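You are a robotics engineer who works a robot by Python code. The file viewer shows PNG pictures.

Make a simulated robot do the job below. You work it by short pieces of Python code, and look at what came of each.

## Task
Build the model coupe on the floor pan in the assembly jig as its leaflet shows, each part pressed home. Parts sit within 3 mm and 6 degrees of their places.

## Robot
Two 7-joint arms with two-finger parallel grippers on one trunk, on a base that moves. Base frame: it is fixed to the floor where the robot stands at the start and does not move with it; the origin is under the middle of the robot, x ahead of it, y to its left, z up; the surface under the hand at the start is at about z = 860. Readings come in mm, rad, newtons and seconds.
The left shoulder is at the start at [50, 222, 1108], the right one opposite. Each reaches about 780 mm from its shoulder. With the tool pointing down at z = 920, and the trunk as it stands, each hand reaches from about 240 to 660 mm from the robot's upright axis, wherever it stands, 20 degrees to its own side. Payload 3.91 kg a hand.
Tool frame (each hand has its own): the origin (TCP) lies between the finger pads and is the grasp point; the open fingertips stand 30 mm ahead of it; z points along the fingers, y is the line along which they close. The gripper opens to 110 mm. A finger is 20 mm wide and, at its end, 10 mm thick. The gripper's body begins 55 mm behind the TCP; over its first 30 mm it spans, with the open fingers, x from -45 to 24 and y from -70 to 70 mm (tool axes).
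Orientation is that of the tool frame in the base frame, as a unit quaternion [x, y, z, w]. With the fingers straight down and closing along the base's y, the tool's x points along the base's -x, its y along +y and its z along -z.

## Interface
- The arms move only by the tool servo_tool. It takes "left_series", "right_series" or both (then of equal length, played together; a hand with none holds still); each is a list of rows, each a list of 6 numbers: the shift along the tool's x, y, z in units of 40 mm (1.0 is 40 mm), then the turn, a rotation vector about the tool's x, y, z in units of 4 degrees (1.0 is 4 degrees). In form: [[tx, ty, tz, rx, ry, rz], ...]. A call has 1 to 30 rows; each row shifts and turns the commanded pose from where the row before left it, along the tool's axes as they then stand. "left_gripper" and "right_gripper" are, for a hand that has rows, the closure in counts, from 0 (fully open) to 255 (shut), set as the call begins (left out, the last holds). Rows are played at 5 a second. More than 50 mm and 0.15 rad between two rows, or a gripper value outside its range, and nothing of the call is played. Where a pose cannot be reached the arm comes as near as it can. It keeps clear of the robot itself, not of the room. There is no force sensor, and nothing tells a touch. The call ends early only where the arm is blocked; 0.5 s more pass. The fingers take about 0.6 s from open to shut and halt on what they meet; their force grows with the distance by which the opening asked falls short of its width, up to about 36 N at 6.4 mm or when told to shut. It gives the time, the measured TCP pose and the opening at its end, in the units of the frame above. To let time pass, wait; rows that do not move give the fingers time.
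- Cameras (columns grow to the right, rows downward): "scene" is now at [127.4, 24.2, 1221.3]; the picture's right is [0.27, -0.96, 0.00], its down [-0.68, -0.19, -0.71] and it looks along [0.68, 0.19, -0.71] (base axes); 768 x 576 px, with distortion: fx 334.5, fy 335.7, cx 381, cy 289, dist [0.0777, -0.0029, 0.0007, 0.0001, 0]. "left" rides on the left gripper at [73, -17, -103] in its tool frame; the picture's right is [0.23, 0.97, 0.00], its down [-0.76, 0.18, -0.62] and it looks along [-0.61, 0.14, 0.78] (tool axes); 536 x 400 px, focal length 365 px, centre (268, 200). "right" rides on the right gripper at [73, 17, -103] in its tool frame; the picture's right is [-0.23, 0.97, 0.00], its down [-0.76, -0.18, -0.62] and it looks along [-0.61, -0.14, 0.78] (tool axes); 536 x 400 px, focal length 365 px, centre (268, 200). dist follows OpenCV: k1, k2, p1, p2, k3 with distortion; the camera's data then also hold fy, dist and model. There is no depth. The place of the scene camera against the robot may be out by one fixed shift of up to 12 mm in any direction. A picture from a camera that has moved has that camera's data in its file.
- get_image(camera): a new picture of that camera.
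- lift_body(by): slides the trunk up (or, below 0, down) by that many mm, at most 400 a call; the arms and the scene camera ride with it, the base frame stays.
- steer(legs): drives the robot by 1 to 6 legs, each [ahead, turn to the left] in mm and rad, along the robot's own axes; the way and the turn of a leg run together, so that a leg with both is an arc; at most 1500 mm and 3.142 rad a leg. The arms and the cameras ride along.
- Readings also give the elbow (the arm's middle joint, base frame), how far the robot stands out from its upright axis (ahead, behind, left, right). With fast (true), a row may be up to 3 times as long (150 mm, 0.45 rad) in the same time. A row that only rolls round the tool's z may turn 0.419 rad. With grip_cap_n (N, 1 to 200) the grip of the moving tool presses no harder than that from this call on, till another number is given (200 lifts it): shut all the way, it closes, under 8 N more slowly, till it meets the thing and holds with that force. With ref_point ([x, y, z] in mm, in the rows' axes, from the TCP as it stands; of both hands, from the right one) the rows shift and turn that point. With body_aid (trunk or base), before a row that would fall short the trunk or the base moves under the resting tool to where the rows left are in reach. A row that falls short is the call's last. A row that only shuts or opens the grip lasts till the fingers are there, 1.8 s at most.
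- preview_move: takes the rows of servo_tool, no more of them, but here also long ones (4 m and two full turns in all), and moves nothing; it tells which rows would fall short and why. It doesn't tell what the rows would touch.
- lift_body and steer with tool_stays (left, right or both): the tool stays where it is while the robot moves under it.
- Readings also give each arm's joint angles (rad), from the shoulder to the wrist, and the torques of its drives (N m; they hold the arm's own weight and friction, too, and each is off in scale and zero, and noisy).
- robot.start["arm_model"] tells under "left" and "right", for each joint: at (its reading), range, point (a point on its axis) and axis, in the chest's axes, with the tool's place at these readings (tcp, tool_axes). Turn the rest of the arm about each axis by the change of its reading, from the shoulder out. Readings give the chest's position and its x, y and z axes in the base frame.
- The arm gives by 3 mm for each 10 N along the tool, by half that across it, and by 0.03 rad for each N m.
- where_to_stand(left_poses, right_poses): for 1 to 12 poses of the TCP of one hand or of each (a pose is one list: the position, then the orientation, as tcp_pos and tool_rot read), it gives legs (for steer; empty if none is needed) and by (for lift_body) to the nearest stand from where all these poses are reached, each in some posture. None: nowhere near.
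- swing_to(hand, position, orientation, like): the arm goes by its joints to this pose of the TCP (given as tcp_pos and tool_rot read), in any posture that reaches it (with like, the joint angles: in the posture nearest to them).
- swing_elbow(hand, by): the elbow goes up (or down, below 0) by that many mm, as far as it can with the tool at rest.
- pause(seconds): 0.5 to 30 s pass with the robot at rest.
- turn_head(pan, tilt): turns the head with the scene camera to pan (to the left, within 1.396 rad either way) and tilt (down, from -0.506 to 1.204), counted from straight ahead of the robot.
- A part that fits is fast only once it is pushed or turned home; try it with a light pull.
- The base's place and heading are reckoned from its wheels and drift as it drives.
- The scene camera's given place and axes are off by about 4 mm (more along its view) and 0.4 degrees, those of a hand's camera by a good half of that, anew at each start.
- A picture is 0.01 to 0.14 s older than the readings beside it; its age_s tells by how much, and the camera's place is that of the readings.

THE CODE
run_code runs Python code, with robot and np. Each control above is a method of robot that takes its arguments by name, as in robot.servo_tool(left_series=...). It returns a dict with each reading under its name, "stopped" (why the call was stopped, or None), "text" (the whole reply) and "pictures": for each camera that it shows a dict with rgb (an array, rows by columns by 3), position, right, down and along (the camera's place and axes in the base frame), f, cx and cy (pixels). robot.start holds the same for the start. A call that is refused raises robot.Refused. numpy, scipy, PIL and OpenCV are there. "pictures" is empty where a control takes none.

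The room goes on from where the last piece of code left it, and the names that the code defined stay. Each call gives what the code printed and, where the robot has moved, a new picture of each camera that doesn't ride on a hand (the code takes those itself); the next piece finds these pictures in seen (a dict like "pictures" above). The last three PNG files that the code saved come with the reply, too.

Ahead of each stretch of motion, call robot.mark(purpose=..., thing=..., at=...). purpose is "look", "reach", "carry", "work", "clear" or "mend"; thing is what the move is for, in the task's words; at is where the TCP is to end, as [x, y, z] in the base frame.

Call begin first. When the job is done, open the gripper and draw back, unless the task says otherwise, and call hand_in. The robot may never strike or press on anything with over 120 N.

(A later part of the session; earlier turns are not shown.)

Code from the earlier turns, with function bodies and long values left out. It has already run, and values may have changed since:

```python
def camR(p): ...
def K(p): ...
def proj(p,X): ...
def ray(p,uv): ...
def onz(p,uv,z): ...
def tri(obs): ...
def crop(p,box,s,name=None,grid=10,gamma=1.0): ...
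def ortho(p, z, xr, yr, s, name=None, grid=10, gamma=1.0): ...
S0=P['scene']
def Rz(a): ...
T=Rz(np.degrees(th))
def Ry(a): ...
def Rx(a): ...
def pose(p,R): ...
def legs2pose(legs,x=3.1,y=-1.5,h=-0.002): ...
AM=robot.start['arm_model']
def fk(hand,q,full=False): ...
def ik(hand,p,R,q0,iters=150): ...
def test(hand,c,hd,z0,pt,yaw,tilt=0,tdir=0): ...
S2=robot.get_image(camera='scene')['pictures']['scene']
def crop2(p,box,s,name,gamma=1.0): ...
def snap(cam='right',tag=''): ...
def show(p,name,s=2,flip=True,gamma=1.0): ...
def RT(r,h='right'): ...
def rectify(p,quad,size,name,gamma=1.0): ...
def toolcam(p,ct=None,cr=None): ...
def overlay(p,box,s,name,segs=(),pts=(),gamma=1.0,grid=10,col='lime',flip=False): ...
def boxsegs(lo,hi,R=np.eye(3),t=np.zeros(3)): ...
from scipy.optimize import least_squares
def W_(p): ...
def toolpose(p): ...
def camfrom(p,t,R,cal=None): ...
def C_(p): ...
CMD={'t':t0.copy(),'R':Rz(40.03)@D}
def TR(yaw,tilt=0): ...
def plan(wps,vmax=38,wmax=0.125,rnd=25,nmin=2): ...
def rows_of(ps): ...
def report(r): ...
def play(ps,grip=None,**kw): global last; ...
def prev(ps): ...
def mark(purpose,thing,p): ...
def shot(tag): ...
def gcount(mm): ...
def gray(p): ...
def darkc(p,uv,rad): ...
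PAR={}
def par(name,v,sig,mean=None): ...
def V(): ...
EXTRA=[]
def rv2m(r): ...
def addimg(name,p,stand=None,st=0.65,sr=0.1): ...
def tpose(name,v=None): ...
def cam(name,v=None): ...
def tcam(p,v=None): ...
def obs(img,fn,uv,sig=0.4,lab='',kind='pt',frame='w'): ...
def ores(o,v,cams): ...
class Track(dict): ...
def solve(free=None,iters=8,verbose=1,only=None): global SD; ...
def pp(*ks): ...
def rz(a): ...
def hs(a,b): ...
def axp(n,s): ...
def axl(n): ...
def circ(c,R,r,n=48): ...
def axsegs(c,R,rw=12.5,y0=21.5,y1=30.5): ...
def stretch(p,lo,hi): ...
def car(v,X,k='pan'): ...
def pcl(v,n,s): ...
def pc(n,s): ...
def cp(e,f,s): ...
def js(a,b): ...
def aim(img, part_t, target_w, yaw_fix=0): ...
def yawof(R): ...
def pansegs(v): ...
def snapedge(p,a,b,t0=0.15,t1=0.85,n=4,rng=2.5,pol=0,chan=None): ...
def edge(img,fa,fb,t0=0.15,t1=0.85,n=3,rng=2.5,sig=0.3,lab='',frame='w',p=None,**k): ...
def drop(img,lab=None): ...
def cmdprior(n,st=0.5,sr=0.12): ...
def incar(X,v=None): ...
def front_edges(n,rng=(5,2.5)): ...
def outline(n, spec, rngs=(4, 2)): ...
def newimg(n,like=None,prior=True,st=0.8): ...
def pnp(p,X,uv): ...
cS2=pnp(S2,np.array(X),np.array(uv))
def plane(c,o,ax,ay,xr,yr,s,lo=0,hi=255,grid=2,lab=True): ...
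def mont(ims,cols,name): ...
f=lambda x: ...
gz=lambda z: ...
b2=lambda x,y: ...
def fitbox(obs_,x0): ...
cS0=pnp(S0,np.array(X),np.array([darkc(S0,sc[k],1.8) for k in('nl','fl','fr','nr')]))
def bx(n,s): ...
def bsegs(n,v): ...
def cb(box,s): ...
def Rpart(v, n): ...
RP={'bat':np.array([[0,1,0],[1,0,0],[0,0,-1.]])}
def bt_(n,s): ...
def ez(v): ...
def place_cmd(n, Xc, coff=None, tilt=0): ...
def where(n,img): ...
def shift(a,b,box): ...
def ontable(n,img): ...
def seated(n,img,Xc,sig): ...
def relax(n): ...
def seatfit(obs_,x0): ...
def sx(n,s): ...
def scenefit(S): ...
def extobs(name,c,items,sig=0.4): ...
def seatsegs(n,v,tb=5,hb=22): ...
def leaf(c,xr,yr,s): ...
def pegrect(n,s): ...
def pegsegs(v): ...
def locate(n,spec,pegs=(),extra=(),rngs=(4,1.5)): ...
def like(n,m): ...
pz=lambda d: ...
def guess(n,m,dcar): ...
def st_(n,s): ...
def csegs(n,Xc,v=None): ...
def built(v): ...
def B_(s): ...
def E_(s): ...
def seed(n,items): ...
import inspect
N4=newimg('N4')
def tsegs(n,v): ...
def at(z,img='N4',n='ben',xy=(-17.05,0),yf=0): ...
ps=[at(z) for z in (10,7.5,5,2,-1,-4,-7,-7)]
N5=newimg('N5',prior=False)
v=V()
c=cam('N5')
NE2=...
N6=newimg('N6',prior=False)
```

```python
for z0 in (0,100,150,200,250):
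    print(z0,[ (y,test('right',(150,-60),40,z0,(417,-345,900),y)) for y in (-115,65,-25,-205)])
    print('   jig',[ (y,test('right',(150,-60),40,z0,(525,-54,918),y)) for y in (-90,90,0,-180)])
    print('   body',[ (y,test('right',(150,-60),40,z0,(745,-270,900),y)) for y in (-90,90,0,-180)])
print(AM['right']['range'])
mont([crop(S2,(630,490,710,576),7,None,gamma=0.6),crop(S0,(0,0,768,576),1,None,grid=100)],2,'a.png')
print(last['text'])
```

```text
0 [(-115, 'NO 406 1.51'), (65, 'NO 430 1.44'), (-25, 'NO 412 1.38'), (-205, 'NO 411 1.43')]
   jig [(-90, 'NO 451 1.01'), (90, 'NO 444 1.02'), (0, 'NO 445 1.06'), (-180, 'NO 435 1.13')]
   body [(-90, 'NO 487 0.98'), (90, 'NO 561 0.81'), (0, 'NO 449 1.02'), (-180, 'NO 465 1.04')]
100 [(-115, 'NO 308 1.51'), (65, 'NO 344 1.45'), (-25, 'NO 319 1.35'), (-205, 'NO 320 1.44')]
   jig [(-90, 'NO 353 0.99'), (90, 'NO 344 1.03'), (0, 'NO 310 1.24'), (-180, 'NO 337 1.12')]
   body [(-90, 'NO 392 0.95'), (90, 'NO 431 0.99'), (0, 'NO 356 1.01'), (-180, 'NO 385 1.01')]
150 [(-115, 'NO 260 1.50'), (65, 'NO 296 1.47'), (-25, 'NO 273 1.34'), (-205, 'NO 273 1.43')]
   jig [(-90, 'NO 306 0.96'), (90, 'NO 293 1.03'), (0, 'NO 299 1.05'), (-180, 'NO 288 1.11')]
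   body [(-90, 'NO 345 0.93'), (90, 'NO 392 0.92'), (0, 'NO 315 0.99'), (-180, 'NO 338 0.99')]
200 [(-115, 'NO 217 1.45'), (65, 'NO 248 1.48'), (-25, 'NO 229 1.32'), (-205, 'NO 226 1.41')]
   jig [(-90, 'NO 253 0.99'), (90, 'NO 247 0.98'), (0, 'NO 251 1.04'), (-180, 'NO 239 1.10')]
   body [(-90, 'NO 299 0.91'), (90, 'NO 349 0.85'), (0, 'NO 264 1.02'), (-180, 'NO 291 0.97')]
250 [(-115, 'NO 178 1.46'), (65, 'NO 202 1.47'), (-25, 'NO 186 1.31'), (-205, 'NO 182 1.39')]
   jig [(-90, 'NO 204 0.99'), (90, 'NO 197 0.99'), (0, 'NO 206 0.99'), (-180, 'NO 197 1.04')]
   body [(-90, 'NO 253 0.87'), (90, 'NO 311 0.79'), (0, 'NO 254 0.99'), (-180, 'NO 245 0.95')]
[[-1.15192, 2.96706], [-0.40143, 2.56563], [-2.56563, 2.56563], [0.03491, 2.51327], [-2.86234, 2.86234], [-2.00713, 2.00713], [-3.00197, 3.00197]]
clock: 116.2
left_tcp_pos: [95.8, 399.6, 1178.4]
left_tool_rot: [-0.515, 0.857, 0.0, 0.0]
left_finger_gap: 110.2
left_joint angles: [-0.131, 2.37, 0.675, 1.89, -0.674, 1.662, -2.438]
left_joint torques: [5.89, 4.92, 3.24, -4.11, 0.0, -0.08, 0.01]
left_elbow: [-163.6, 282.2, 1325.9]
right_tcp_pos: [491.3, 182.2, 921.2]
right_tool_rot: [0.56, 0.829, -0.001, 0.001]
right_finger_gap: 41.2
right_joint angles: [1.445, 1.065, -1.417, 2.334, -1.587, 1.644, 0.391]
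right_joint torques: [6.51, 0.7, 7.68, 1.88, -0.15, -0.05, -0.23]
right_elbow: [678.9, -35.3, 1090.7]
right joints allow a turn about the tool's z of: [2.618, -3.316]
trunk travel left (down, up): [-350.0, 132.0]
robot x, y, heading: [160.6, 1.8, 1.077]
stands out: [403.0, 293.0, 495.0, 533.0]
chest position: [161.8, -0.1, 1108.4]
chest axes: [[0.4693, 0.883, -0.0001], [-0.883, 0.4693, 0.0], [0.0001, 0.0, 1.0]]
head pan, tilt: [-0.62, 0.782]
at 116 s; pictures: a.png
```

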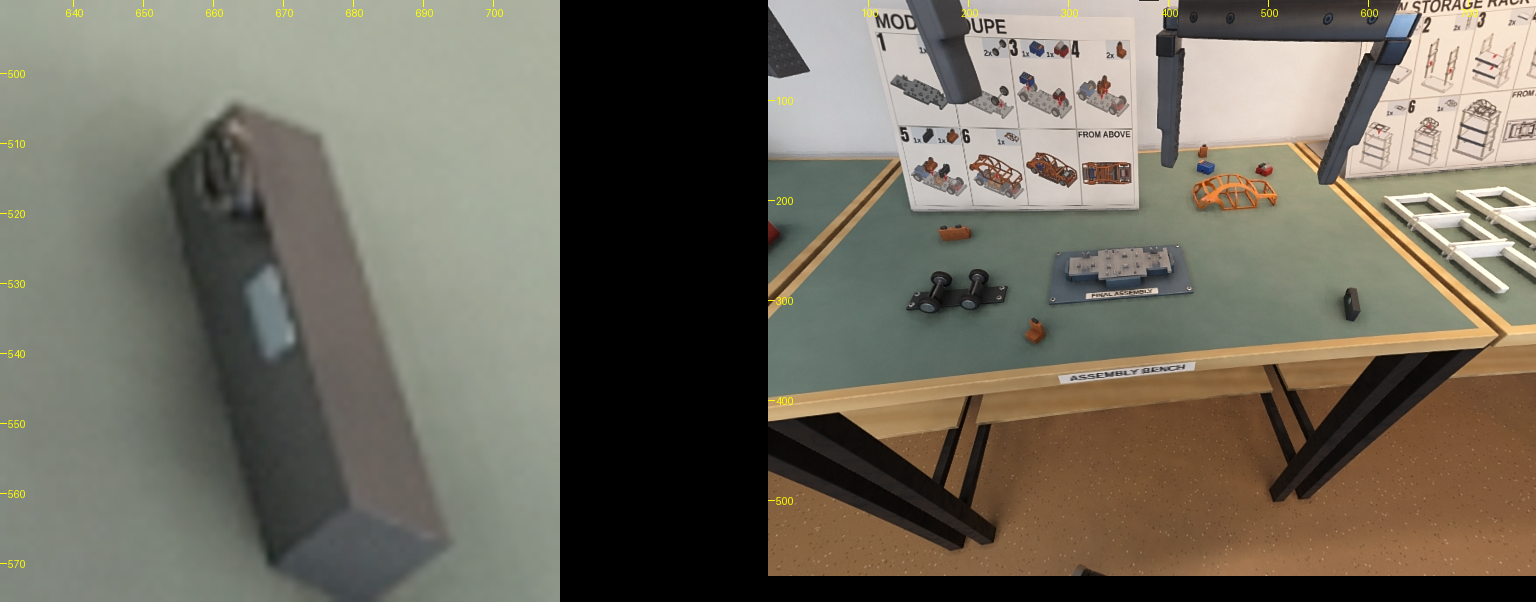

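```python
for hd,z0 in ((40,1108),(40,1235),(20,1235),(10,1200),(0,1108),(0,1170),(-5,1108),(-5,1160)):
    print(hd,z0,[ (y,test('right',(150,-60),hd,z0,(417,-345,900),y)) for y in (-115,65)],[ (y,test('right',(150,-60),hd,z0,(417,-345,950),y)) for y in (-115,65)])
    print('   jig',[ (y,test('right',(150,-60),hd,z0,(525,-54,918),y)) for y in (-90,90)],'body',[ (y,test('right',(150,-60),hd,z0,(745,-270,900),y)) for y in (-90,90)])
# dash box from S2
b=cb((630,490),7)
picks={(1,1,0):b(166,180),(1,1,1):b(238,103),(1,-1,1):b(322,135),(-1,1,0):b(270,568),(-1,1,1):b(350,508),(-1,-1,1):b(453,543)}
def fd(x):
    r=[]
    for s_,uv in picks.items():
        X=np.array([x[0],x[1],859.7])+rz(x[2])@(np.array(s_)*x[3:6]*[.5,.5,1]); r+=list(proj(cS2,X)[0]-uv)
    return np.array(r)
o=least_squares(fd,[417,-345,-25,46,10,20]); print(o.x.round(2),o.fun.round(1))
dash0=o.x
sg=boxsegs(o.x[3:]*[-.5,-.5,0],o.x[3:]*[.5,.5,1],rz(o.x[2]),np.array([o.x[0],o.x[1],859.7]))
mont([overlay(cS2,(630,490,710,576),7,None,sg,gamma=0.6),overlay(cS0,(560,275,610,335),10,None,sg,gamma=0.6)],2,'a.png')
```

```text
40 1108 [(-115, 'NO 54 0.03'), (65, 'NO 54 0.03')] [(-115, 'NO 33 0.19'), (65, 'NO 55 0.06')]
   jig [(-90, 'ok m0.08 elz1108'), (90, 'ok m0.08 elz1103')] body [(-90, 'ok m0.63 elz1144'), (90, 'ok m0.39 elz1262')]
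40 1235 [(-115, 'ok m0.02 elz1340'), (65, 'ok m0.02 elz1356')] [(-115, 'NO 24 0.09'), (65, 'NO 24 0.09')]
   jig [(-90, 'ok m0.20 elz1168'), (90, 'ok m0.20 elz1173')] body [(-90, 'ok m0.93 elz1226'), (90, 'ok m0.67 elz1207')]
20 1235 [(-115, 'ok m0.02 elz1297'), (65, 'ok m0.02 elz1051')] [(-115, 'NO 24 0.09'), (65, 'NO 23 0.09')]
   jig [(-90, 'ok m0.49 elz1171'), (90, 'ok m0.49 elz1181')] body [(-90, 'ok m0.73 elz1176'), (90, 'ok m0.75 elz1180')]
10 1200 [(-115, 'ok m0.01 elz1221'), (65, 'ok m0.01 elz1050')] [(-115, 'NO 20 0.06'), (65, 'NO 15 0.06')]
   jig [(-90, 'ok m0.60 elz1168'), (90, 'ok m0.60 elz1184')] body [(-90, 'ok m0.66 elz1155'), (90, 'ok m0.69 elz1161')]
0 1108 [(-115, 'ok m0.03 elz1095'), (65, 'ok m0.00 elz1075')] [(-115, 'ok m0.03 elz1109'), (65, 'ok m0.03 elz1305')]
   jig [(-90, 'ok m0.60 elz1153'), (90, 'ok m0.20 elz1296')] body [(-90, 'ok m0.52 elz1111'), (90, 'ok m0.55 elz1118')]
0 1170 [(-115, 'ok m0.08 elz1141'), (65, 'ok m0.08 elz1069')] [(-115, 'ok m0.03 elz1154'), (65, 'ok m0.00 elz1135')]
   jig [(-90, 'ok m0.64 elz1165'), (90, 'ok m0.52 elz1134')] body [(-90, 'ok m0.60 elz1137'), (90, 'ok m0.65 elz1149')]
-5 1108 [(-115, 'ok m0.09 elz1097'), (65, 'ok m0.02 elz1255')] [(-115, 'ok m0.10 elz1116'), (65, 'ok m0.09 elz1248')]
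   jig [(-90, 'ok m0.54 elz1153'), (90, 'ok m0.51 elz1128')] body [(-90, 'ok m0.50 elz1107'), (90, 'ok m0.54 elz1115')]
-5 1160 [(-115, 'ok m0.13 elz1122'), (65, 'ok m0.08 elz1054')] [(-115, 'ok m0.09 elz1148'), (65, 'ok m0.01 elz1305')]
   jig [(-90, 'ok m0.54 elz1163'), (90, 'ok m0.52 elz1134')] body [(-90, 'ok m0.58 elz1129'), (90, 'ok m0.59 elz1134')]
[ 411.46 -335.33  -24.13   43.14    8.36   20.82] [-0.1 -0.5 -0.1  0.2 -0.   0.3 -0.2  0.2  0.5 -0.7 -0.3  0.4]
at 116 s; pictures: a.png
```

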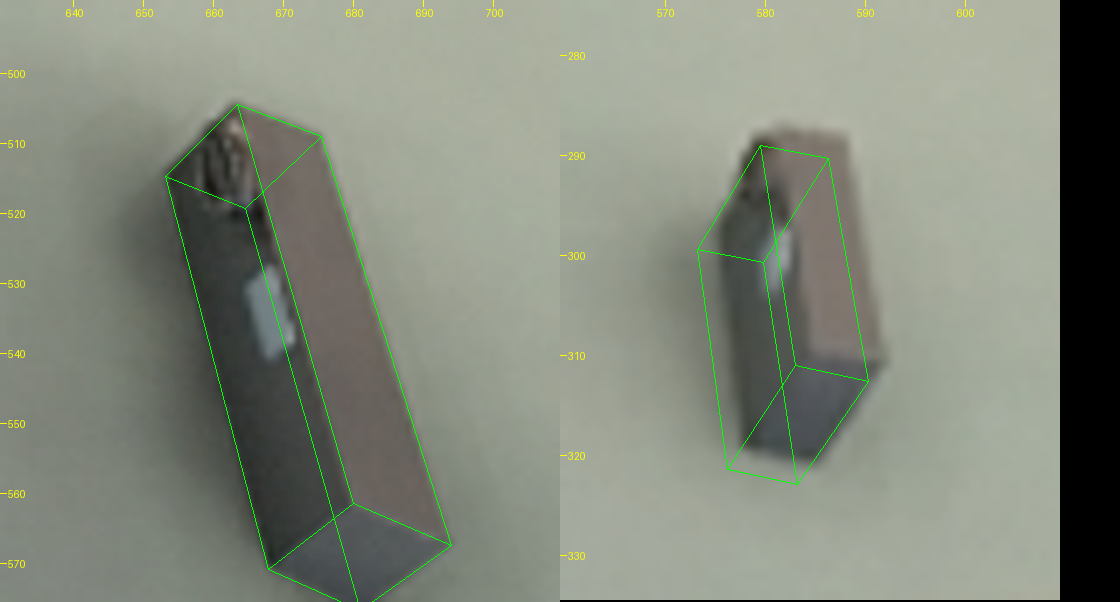

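```python
mark('clear','rear bench',at(48)[0])
play([at(1.5),at(0.4)])
p0=at(0.4)
ps=[p0,p0]
c_=CMD['t'].copy()
top=np.array([c_[0],c_[1],962.])
ps=[p0,p0]+plan([(top,CMD['R'])],vmax=22)
play(ps,grip=gcount(52))
N7=newimg('N7'); relax('N7'); like('N7','N4')
v=V(); c=cam('N7')
overlay(c,(170,10,380,230),5,'a.png',pansegs(v)+built(v)+csegs('sA',[8.1,-13,0])+csegs('ben',[-17.05,0,0]),gamma=0.7)
for hd in (-8,-10,-12):
    print(hd,[test('right',(150,-58),hd,1108,(412,-337,z),-114) for z in (895,950)],'jig',test('right',(150,-58),hd,1108,(525,-54,918),-90),'body',[test('right',(150,-58),hd,1108,(745,-270,z),-90) for z in (895,960)])
```

```text
cmd [522.99 -13.52 916.35] meas-cmd [2.29 1.49 2.85] rot err deg [0.   0.   0.23] gap 41.2 stopped None clock 116.9
  q [1.457, 1.068, -1.449, 2.334, -1.595, 1.623, 0.391] tau [5.56, 0.11, 6.27, 1.27, -0.25, -0.06, -0.18] elbow [ 615. -286. 1093.] chest z 1108.7
cmd [522.99 -13.52 962.  ] meas-cmd [0.6 1.3 2.8] rot err deg [0.   0.   0.23] gap 52.4 stopped None clock 119.1
  q [1.548, 1.054, -1.363, 2.321, -1.45, 1.714, 0.403] tau [5.98, -0.41, 7.07, 1.05, -0.15, -0.09, -0.13] elbow [ 619. -280. 1110.] chest z 1108.7
-8 ['ok m0.11 elz1096', 'ok m0.12 elz1123'] jig ok m0.49 elz1153 body ['ok m0.47 elz1098', 'ok m0.39 elz1135']
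-10 ['ok m0.14 elz1098', 'ok m0.15 elz1128'] jig ok m0.44 elz1152 body ['ok m0.26 elz1096', 'ok m0.21 elz1129']
-12 ['ok m0.17 elz1100', 'ok m0.18 elz1132'] jig ok m0.40 elz1152 body ['NO 6 0.01', 'NO 7 0.00']
at 119 s; pictures: scene, a.png
```

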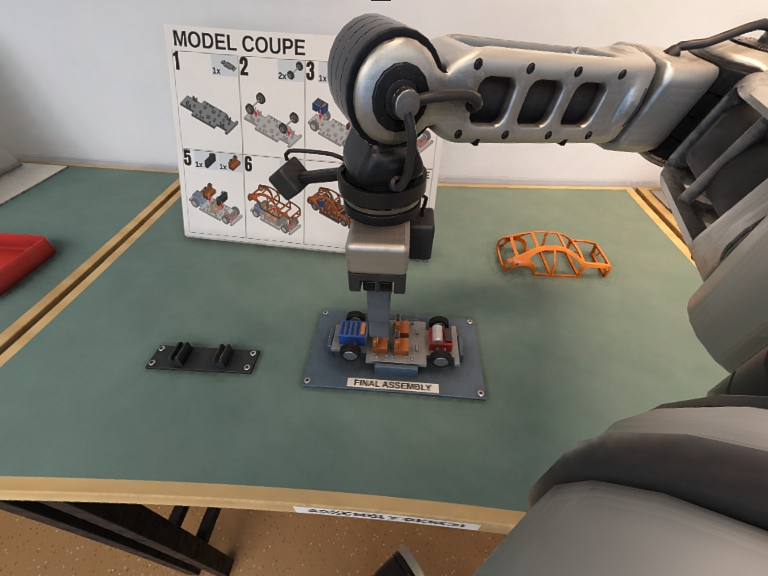

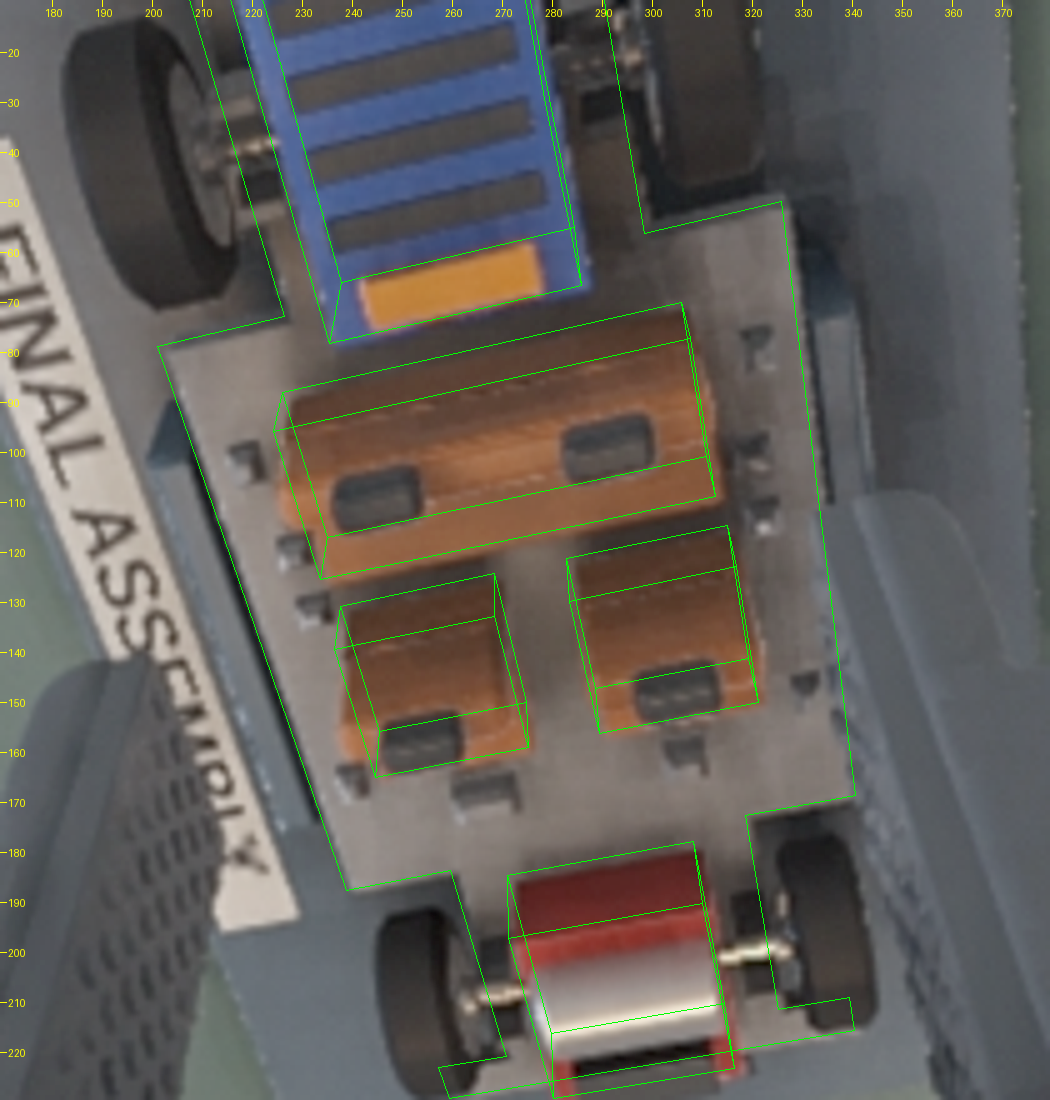

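```python
locate('N7',[(4,0.05,0.97,5),(5,0.15,0.8,2),(9,0.3,0.9,2),(10,0.03,0.98,6),(11,0.1,0.9,3),(3,0.05,0.9,2),(12,0.03,0.15,1)],rngs=(2.5,1.2))
print(tpose('N7')[0]-CMD['t'])
r0=last
cB=T.T@np.r_[r0['robot x, y, heading'][:2],0]
turn=-0.82
Qz=Rz(np.degrees(turn))
pn=Qz@(CMD['t']-cB)+cB
print(pn,cB)
mark('reach','dash',pn)
r=robot.steer(legs=[[0,turn]])
print(r['text'])
last=r
t,R=RT(r); t=T.T@t; R=T.T@R
t0_,R0__=RT(r0); t0_=T.T@t0_; R0__=T.T@R0__
print(t,yawof(R),t0_,yawof(R0__))
```

```text
rms 1.04 177
  res N7 e4 [-0.9  0.3  0.3  0.2  0.2]
[1.33052834 3.60136082 0.45191757]
[ 436.92610083 -300.54902844  962.        ] [149.75928862 -58.03236574   0.        ]
clock: 121.7
left_tcp_pos: [409.5, 319.4, 1178.1]
left_tool_rot: [-0.129, 0.992, 0.0, 0.0]
left_finger_gap: 110.2
left_joint angles: [-0.134, 2.37, 0.675, 1.894, -0.674, 1.656, -2.435]
left_joint torques: [6.22, 4.4, 3.34, -4.14, 0.03, -0.07, -0.01]
left_elbow: [146.2, 433.3, 1324.3]
right_tcp_pos: [519.9, -116.4, 963.9]
right_tool_rot: [0.848, 0.531, 0.0, 0.0]
right_finger_gap: 52.4
right_joint angles: [1.546, 1.054, -1.361, 2.32, -1.452, 1.716, 0.41]
right_joint torques: [6.4, -0.85, 6.61, 0.83, -0.22, -0.02, -0.13]
right_elbow: [488.4, -398.5, 1109.4]
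trunk travel left (down, up): [-351.0, 131.0]
robot x, y, heading: [161.3, 0.1, 0.258]
stands out: [403.0, 293.0, 495.0, 533.0]
chest position: [160.9, 0.7, 1108.7]
chest axes: [[0.9671, 0.2545, -0.0001], [-0.2545, 0.9671, -0.0002], [0.0, 0.0002, 1.0]]
head pan, tilt: [-0.62, 0.782]
[ 439.36793105 -301.33169625  963.9       ] -137.71581717809 [523.58186061 -12.21823397 964.8       ] -89.96692496481418
at 122 s; pictures: scene
```

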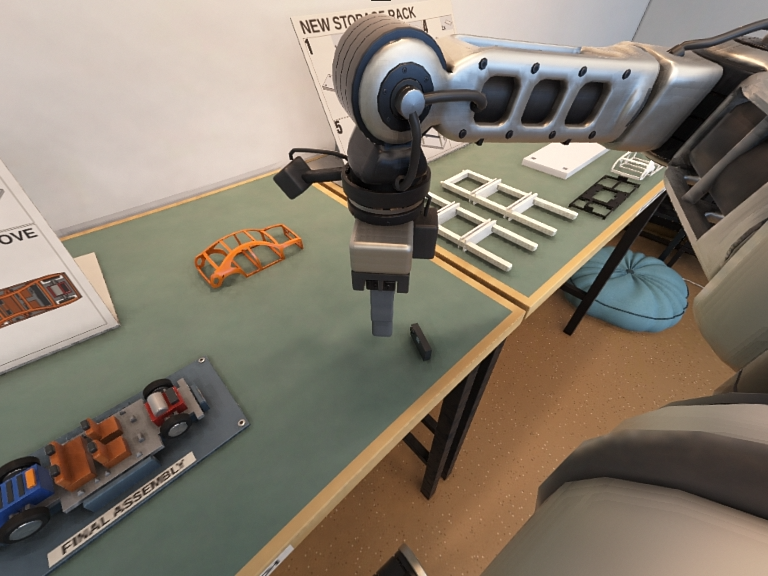

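```python
dh=r['robot x, y, heading'][2]-r0['robot x, y, heading'][2]
Qz=Rz(np.degrees(dh)); cB2=T.T@np.r_[r['robot x, y, heading'][:2],0]
cB2=(cB2+cB)/2
CMD['t']=Qz@(CMD['t']+[1.6,2.4,0.5]-cB)+cB2; CMD['R']=Qz@CMD['R']
PAR['coff'][0][:]=0; PAR['coff'][1][:]=0
print(CMD['t'],yawof(CMD['R']))
D1=newimg('D1'); S6=snap('scene','S6')
par('das',[411.5,-335.3,-24.1-90],[15,15,8]); par('dasd',[8.6,43.5,20.8],[1.5,2,2])
v=V()
show(D1,'a.png')
c=cam('D1'); uv=proj(c,[[411.5,-335.3,870]])[0]; print(uv)
bx0=(int(uv[0])-65,int(uv[1])-45,int(uv[0])+65,int(uv[1])+45); print(bx0)
overlay(c,bx0,10,'b.png',bsegs('das',v),gamma=0.6)
```

```text
[ 440.02323594 -300.71059224  962.5       ] -137.12000966630757
[291.31783497 154.19176308]
(226, 109, 356, 199)
at 122 s; pictures: a.png, b.png
```

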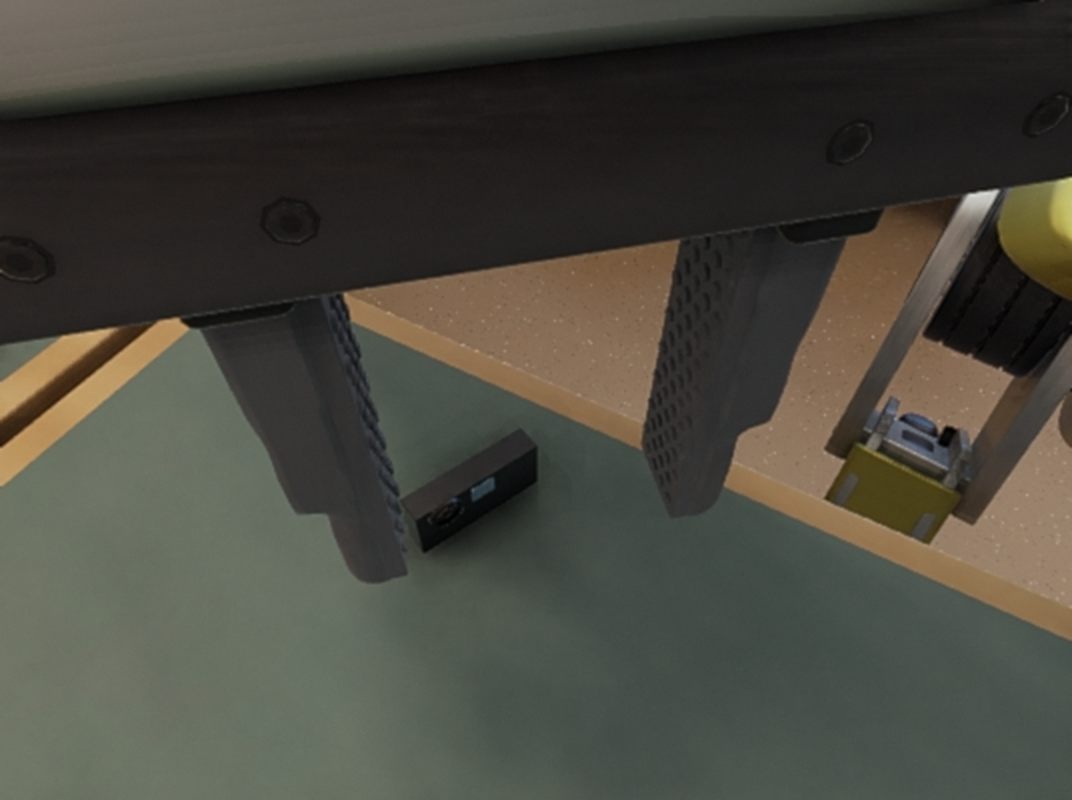

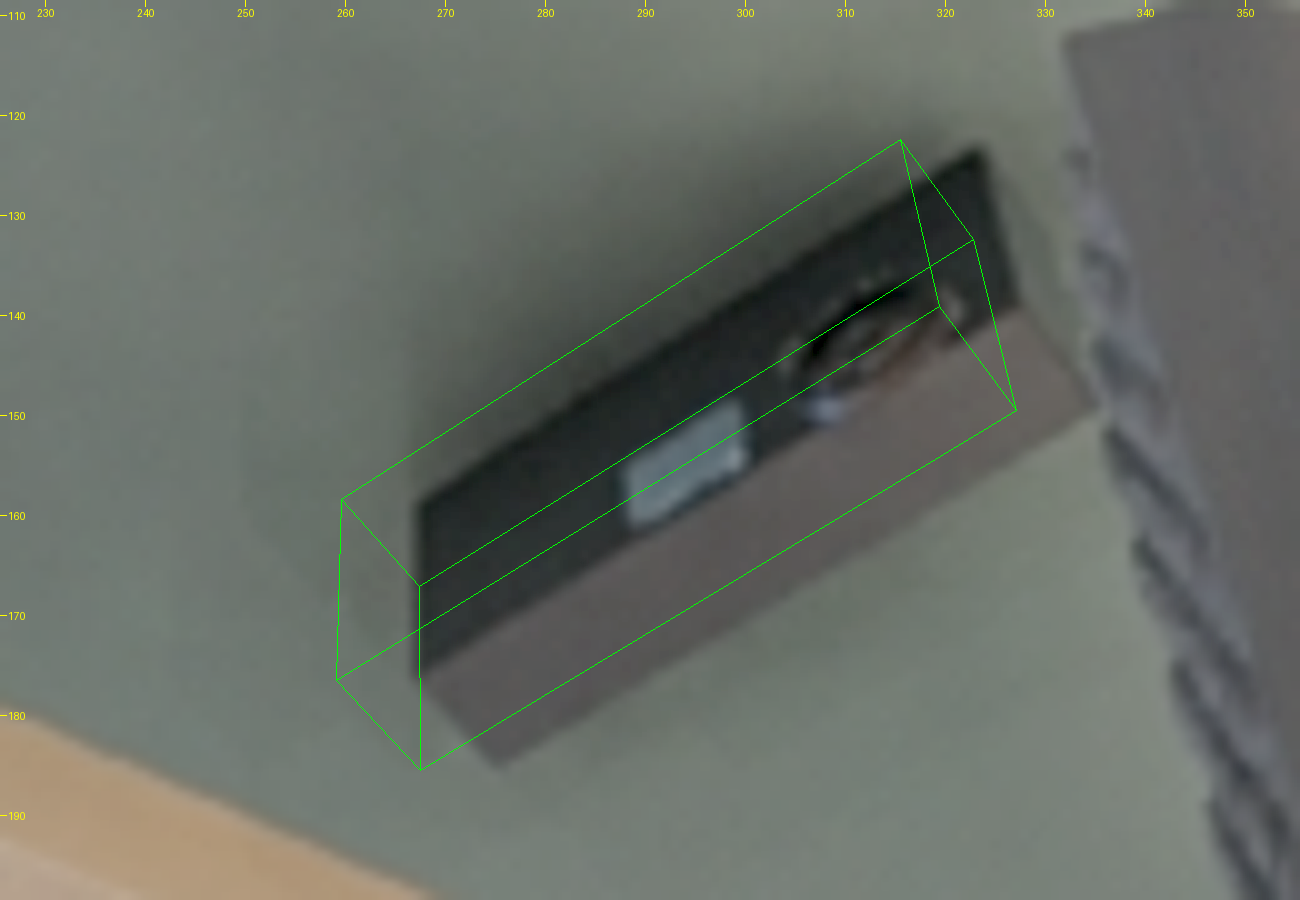

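```python
b=cb(bx0,10)
for s_,uv in [((-1,-1,0),(417,503)),((-1,1,0),(982,143)),((-1,-1,1),(413,678)),((-1,1,1),(1020,307)),((1,-1,1),(497,772)),((1,1,1),(1100,410))]:
    obs('D1',bx('das',s_),b(*uv),0.5,'c'+str(s_))
solve(free=['das','dasd','i_D1'],only=['D1'],verbose=2)
pp('das','dasd','i_D1')
v=V(); t,R=tpose('D1'); print(t-CMD['t'],yawof(R))
overlay(cam('D1'),bx0,10,'b.png',bsegs('das',v),gamma=0.6)
tg,Rg=aim('D1',[1.5,0,37.5],[v['das'][0],v['das'][1],v['zt'][0]],v['das'][2]-yawof(R))
print(tg,yawof(Rg))
ps=plan([(tg+[0,0,38],Rg),(tg,Rg)],vmax=26,wmax=0.13,rnd=12)
for p_,R_ in ps: print(p_.round(1),round(yawof(R_),1))
prev(ps)
```

```text
rms 1.79 174
  res D1 c(-1, -1, 0) [-0.2  0. ]
  res D1 c(-1, 1, 0) [-0.2  0. ]
  res D1 c(-1, -1, 1) [0.2 0.1]
  res D1 c(-1, 1, 1) [ 0.3 -0.1]
  res D1 c(1, -1, 1) [ 0.1 -0.2]
  res D1 c(1, 1, 1) [-0.1  0.1]
das [ 412.26 -339.01 -113.91] +- [0.56 0.53 0.38]
dasd [ 8.72 43.6  20.31] +- [0.33 0.29 0.52]
i_D1 [-1.4   0.73  0.02  0.04  0.04  0.17] +- [0.44 0.43 0.42 0.08 0.08 0.08]
[ 0.607626   -0.28650358 -0.00946021] -137.5502537765894
[ 411.00787568 -340.07946929  897.23579867] -113.48328466684762
[ 437.5 -304.2  960.1] -135.0
[ 431.2 -312.6  954.2] -130.0
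[ 423.2 -323.6  946.7] -123.4
[ 415.1 -334.5  939.1] -116.8
[ 411.  -340.1  922.2] -113.5
[ 411.  -340.1  904.5] -113.5
[ 411.  -340.1  897.2] -113.5
7 rows: every row is in reach
at 122 s; pictures: scene, b.png
```

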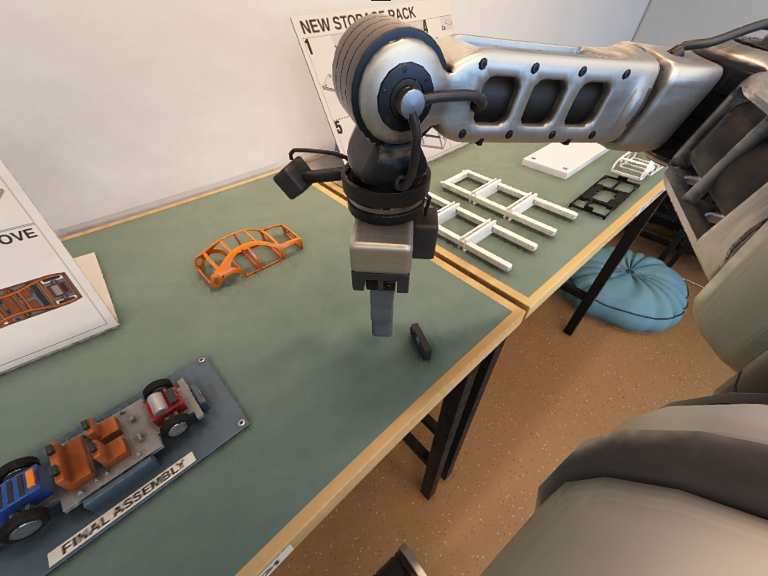

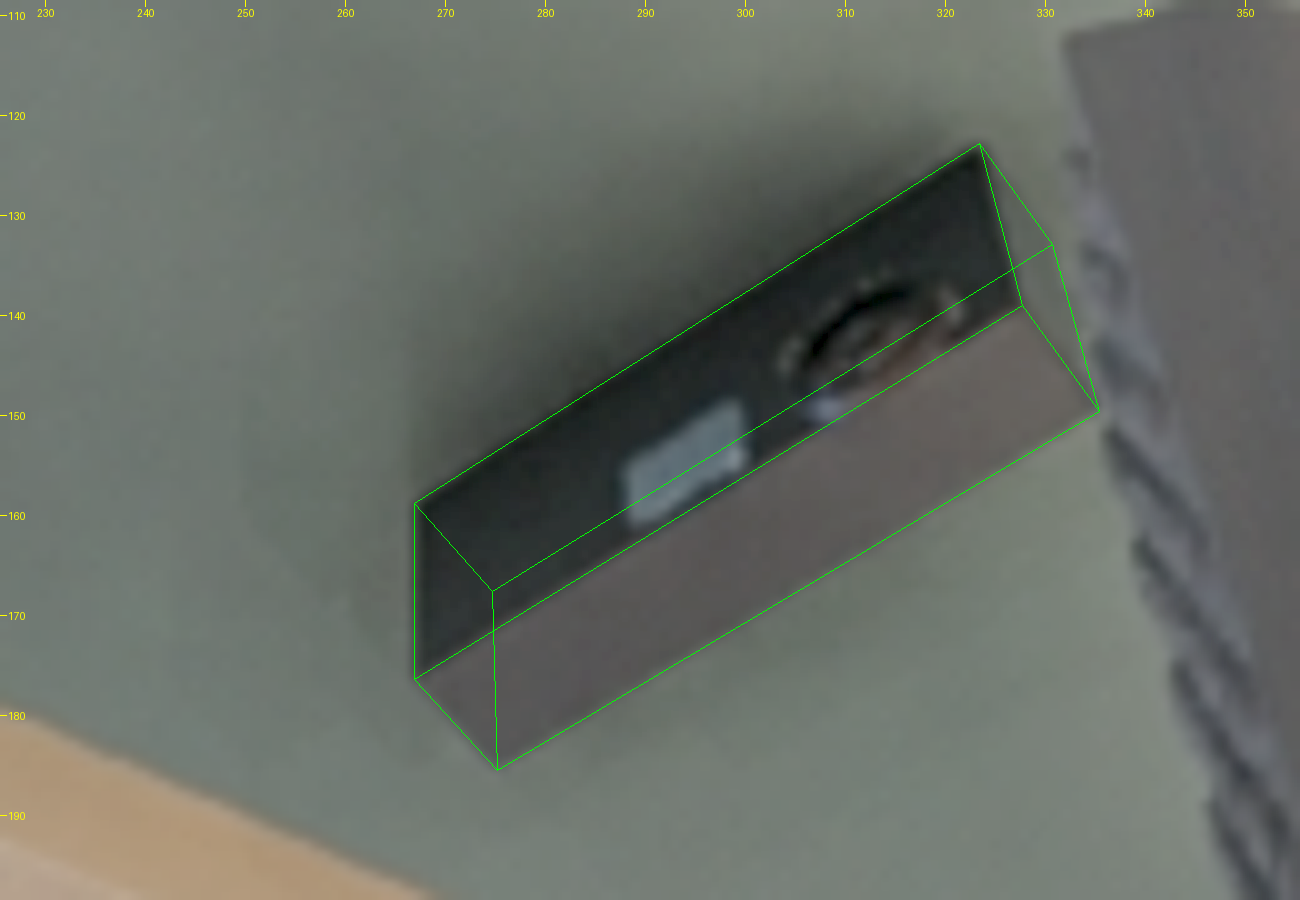

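```python
mark('reach','dash',tg)
play(ps,grip=gcount(60))
D2=newimg('D2',like='D1')
v=V()
overlay(cam('D2'),(190,95,350,195),8,'a.png',bsegs('das',v),gamma=0.6)
```

```text
cmd [ 411.01 -340.08  897.24] meas-cmd [-0.03 -1.48  0.76] rot err deg [ 0.15 -0.06 -0.61] gap 60.2 stopped None clock 123.6
  q [1.356, 1.274, -1.435, 2.419, -1.663, 1.571, -0.134] tau [4.86, 1.4, 6.55, 2.1, -0.18, -0.07, -0.23] elbow [ 239. -577. 1090.] chest z 1108.7
at 124 s; pictures: scene, a.png
```

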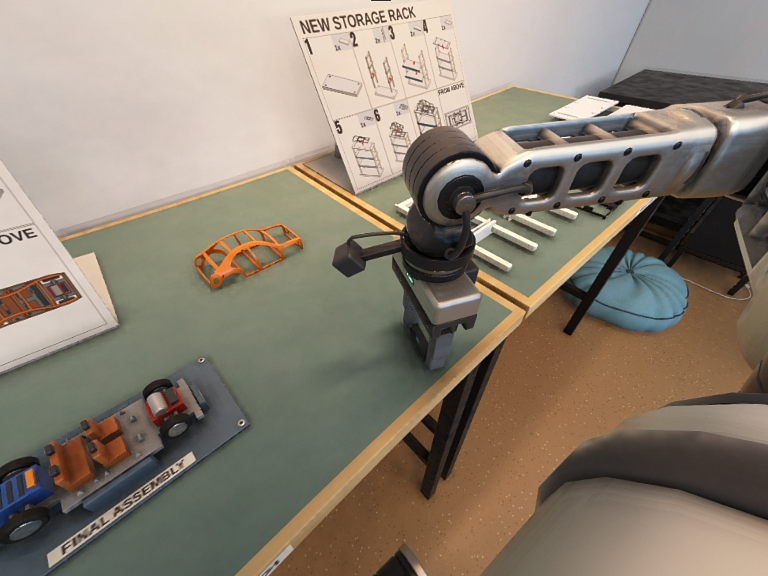

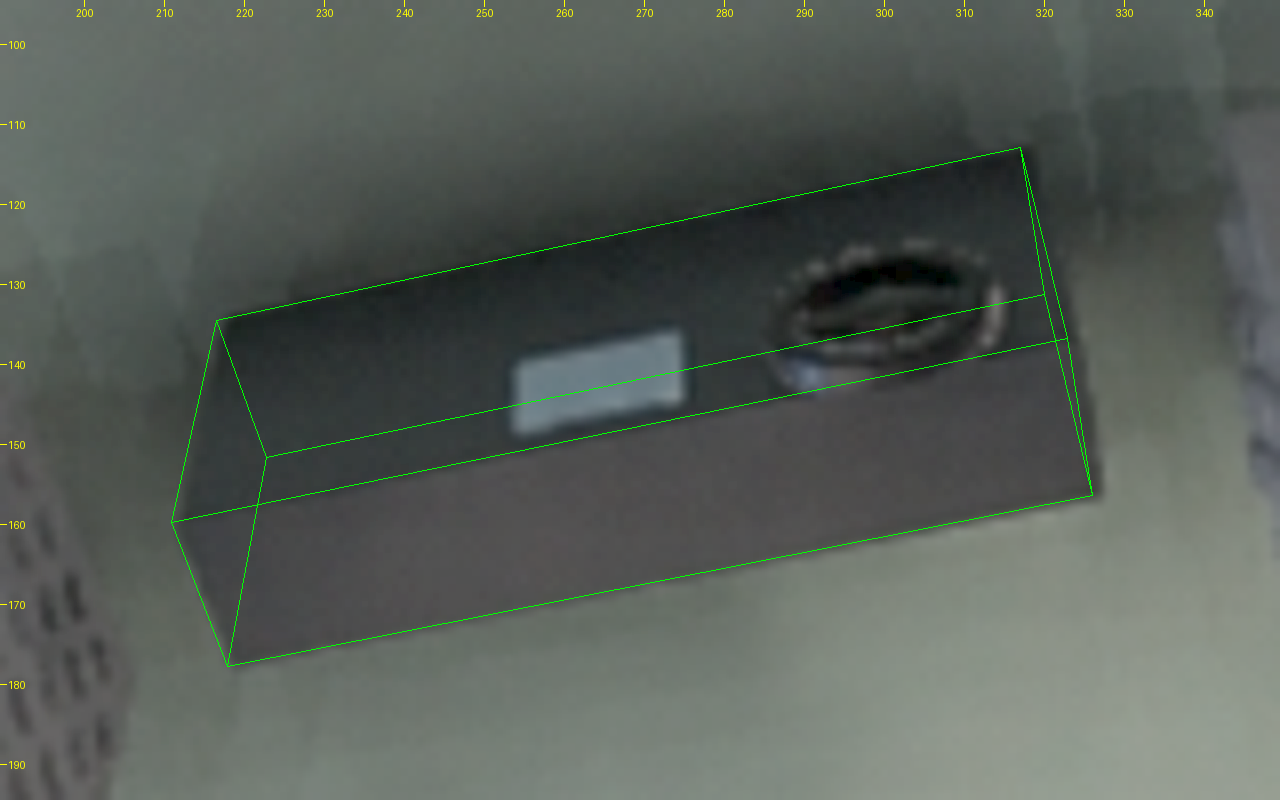

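```python
play([(CMD['t'].copy(),CMD['R'])],grip=255)
D3=shot('D3'); print(D3['gap'])
crop(stretch(D2,10,150) if False else D2,(195,100,340,190),9,'a.png',gamma=0.55)
crop(D3,(195,100,340,190),9,'b.png',gamma=0.55)
```

```text
cmd [ 411.01 -340.08  897.24] meas-cmd [-0.14 -1.76  0.86] rot err deg [ 0.04 -0.11 -0.61] gap 42.8 stopped None clock 124.5
  q [1.356, 1.276, -1.433, 2.419, -1.663, 1.571, -0.136] tau [4.71, 1.29, 6.54, 2.12, -0.19, -0.1, -0.17] elbow [ 239. -577. 1090.] chest z 1108.7
42.8
at 125 s; pictures: scene, a.png, b.png
```

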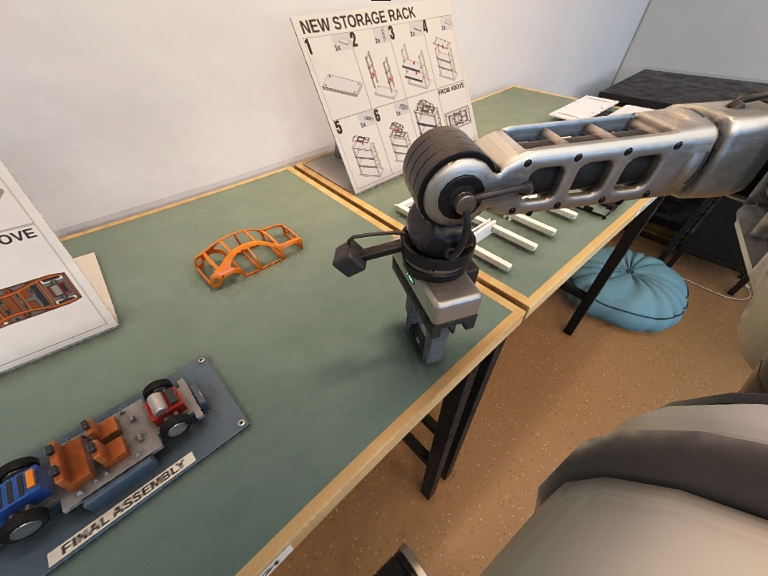

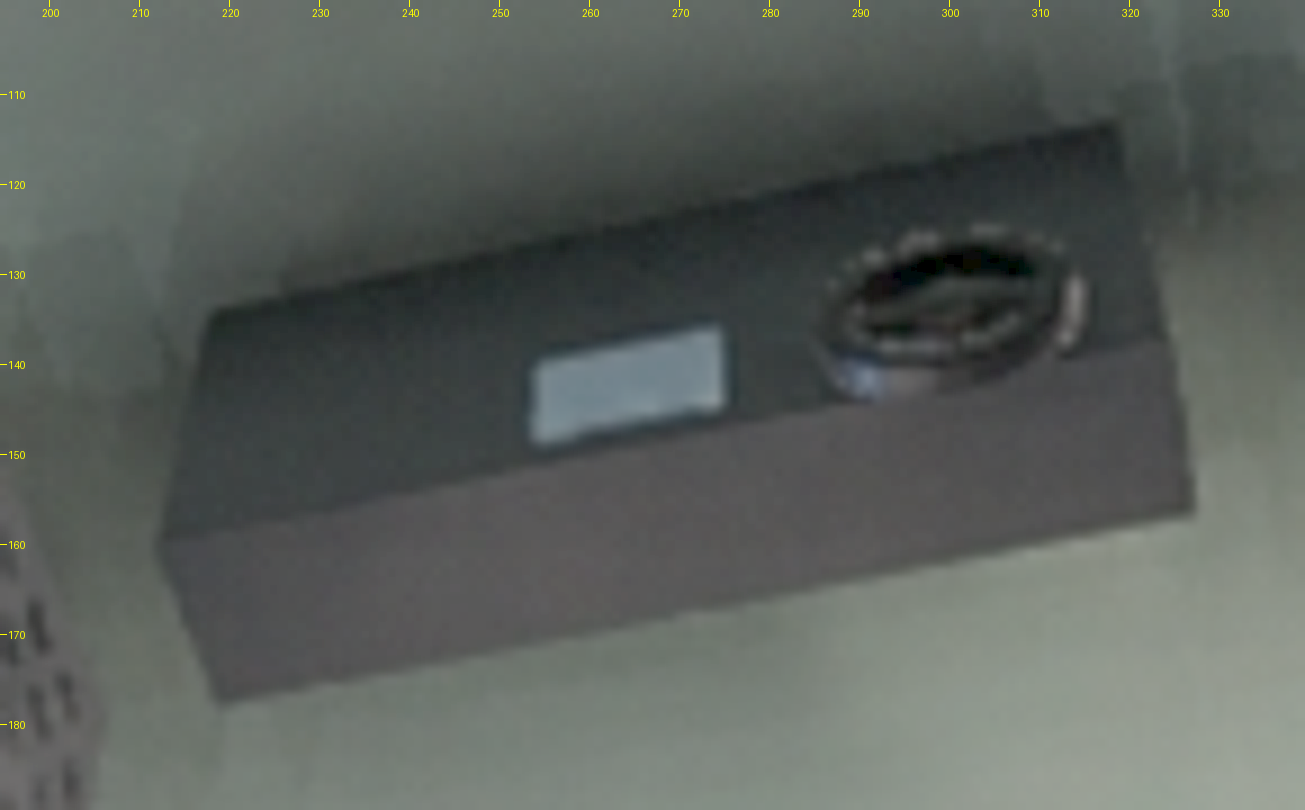

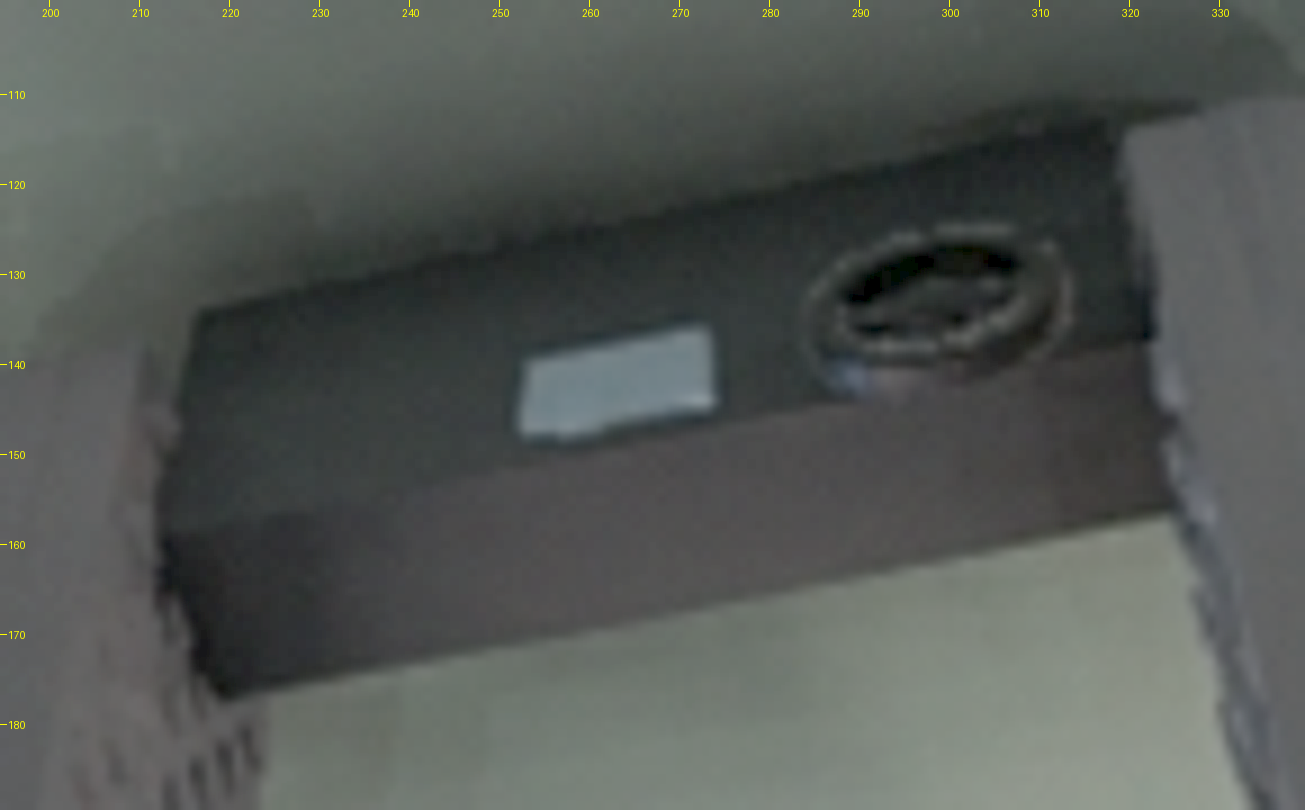

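```python
b=cb((195,100),9)
pk=[((-1,-1,0),(210,311)),((-1,1,0),(1116,119)),((-1,-1,1),(158,540)),((-1,1,1),(1168,337)),((1,-1,1),(217,706)),((1,1,1),(1197,512))]
sh=shift(D2,D3,(248,130,280,153)); print(sh,shift(D2,D3,(283,122,316,145)))
RP['das']=TR(0).T
par('dasT',[1.5,0,37.5,0,0,0],[3,1,3,.5,.7,.5])
for s_,uv in pk:
    obs('D2',bx('das',s_),b(*uv),0.5,'c'+str(s_))
    obs('D2',bt_('das',s_),np.array(b(*uv))+sh,0.6,'t'+str(s_),frame='t')
ontable('das','D2')
EXTRA.append(lambda v:(v['dasd'][1]-43.6)/0.2)
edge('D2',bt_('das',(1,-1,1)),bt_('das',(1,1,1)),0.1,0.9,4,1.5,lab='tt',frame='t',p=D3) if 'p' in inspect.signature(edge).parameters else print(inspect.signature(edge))
solve(free=['das','dasd','dasT','i_D1','i_D2'],only=['D1','D2'],verbose=2)
pp('das','dasd','dasT','i_D2')
v=V(); print(tpose('D2')[0]-CMD['t'],yawof(tpose('D2')[1])-yawof(CMD['R']))
overlay(tcam(D3),(195,100,340,190),9,'a.png',tsegs('das',v),gamma=0.55)
c0,Rc0=place_cmd('das',[26.55,0,13],np.array([0.3,0,0]))
Rc0=TR(yawof(Rc0)+0.3)
print(c0,yawof(Rc0))
ps=plan([(CMD['t']+[0,0,14],CMD['R']),(CMD['t']+[12,30,45],TR(-110)),(np.array([c0[0]-20,c0[1]-75,962]),TR(-94)),(np.array([c0[0],c0[1]-3,960]),Rc0),(c0,Rc0)],vmax=38,wmax=0.14,rnd=14)
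for p_,R_ in ps: print(p_.round(1),round(yawof(R_),1))
prev(ps)
```

```text
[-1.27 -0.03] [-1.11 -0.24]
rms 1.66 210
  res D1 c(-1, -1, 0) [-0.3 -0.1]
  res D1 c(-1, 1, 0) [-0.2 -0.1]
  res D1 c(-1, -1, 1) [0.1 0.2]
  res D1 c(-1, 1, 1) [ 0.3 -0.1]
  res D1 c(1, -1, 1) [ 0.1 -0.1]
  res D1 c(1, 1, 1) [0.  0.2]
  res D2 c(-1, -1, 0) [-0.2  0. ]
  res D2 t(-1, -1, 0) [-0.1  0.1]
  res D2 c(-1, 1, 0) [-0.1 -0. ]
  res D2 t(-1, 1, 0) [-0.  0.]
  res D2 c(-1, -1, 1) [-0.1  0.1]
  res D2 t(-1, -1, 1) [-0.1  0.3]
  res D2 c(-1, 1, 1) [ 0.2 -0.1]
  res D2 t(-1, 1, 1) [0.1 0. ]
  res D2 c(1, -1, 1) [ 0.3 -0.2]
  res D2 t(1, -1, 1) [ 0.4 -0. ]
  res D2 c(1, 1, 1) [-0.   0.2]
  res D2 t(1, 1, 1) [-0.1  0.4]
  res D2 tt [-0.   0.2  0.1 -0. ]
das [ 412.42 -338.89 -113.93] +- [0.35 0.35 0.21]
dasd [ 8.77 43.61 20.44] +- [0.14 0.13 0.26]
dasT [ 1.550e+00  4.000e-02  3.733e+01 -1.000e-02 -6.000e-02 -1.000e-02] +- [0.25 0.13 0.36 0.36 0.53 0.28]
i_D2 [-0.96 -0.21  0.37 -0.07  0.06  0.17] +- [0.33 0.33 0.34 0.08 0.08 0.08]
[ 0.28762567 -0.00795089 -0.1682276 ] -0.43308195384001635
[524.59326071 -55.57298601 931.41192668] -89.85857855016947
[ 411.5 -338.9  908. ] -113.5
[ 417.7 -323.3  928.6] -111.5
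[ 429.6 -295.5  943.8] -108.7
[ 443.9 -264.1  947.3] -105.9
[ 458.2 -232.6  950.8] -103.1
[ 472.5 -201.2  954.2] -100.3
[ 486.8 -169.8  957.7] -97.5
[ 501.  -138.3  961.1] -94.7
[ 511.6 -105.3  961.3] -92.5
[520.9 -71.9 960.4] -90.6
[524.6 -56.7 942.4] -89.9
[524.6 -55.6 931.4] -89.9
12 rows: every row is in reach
at 125 s; pictures: scene, a.png
```

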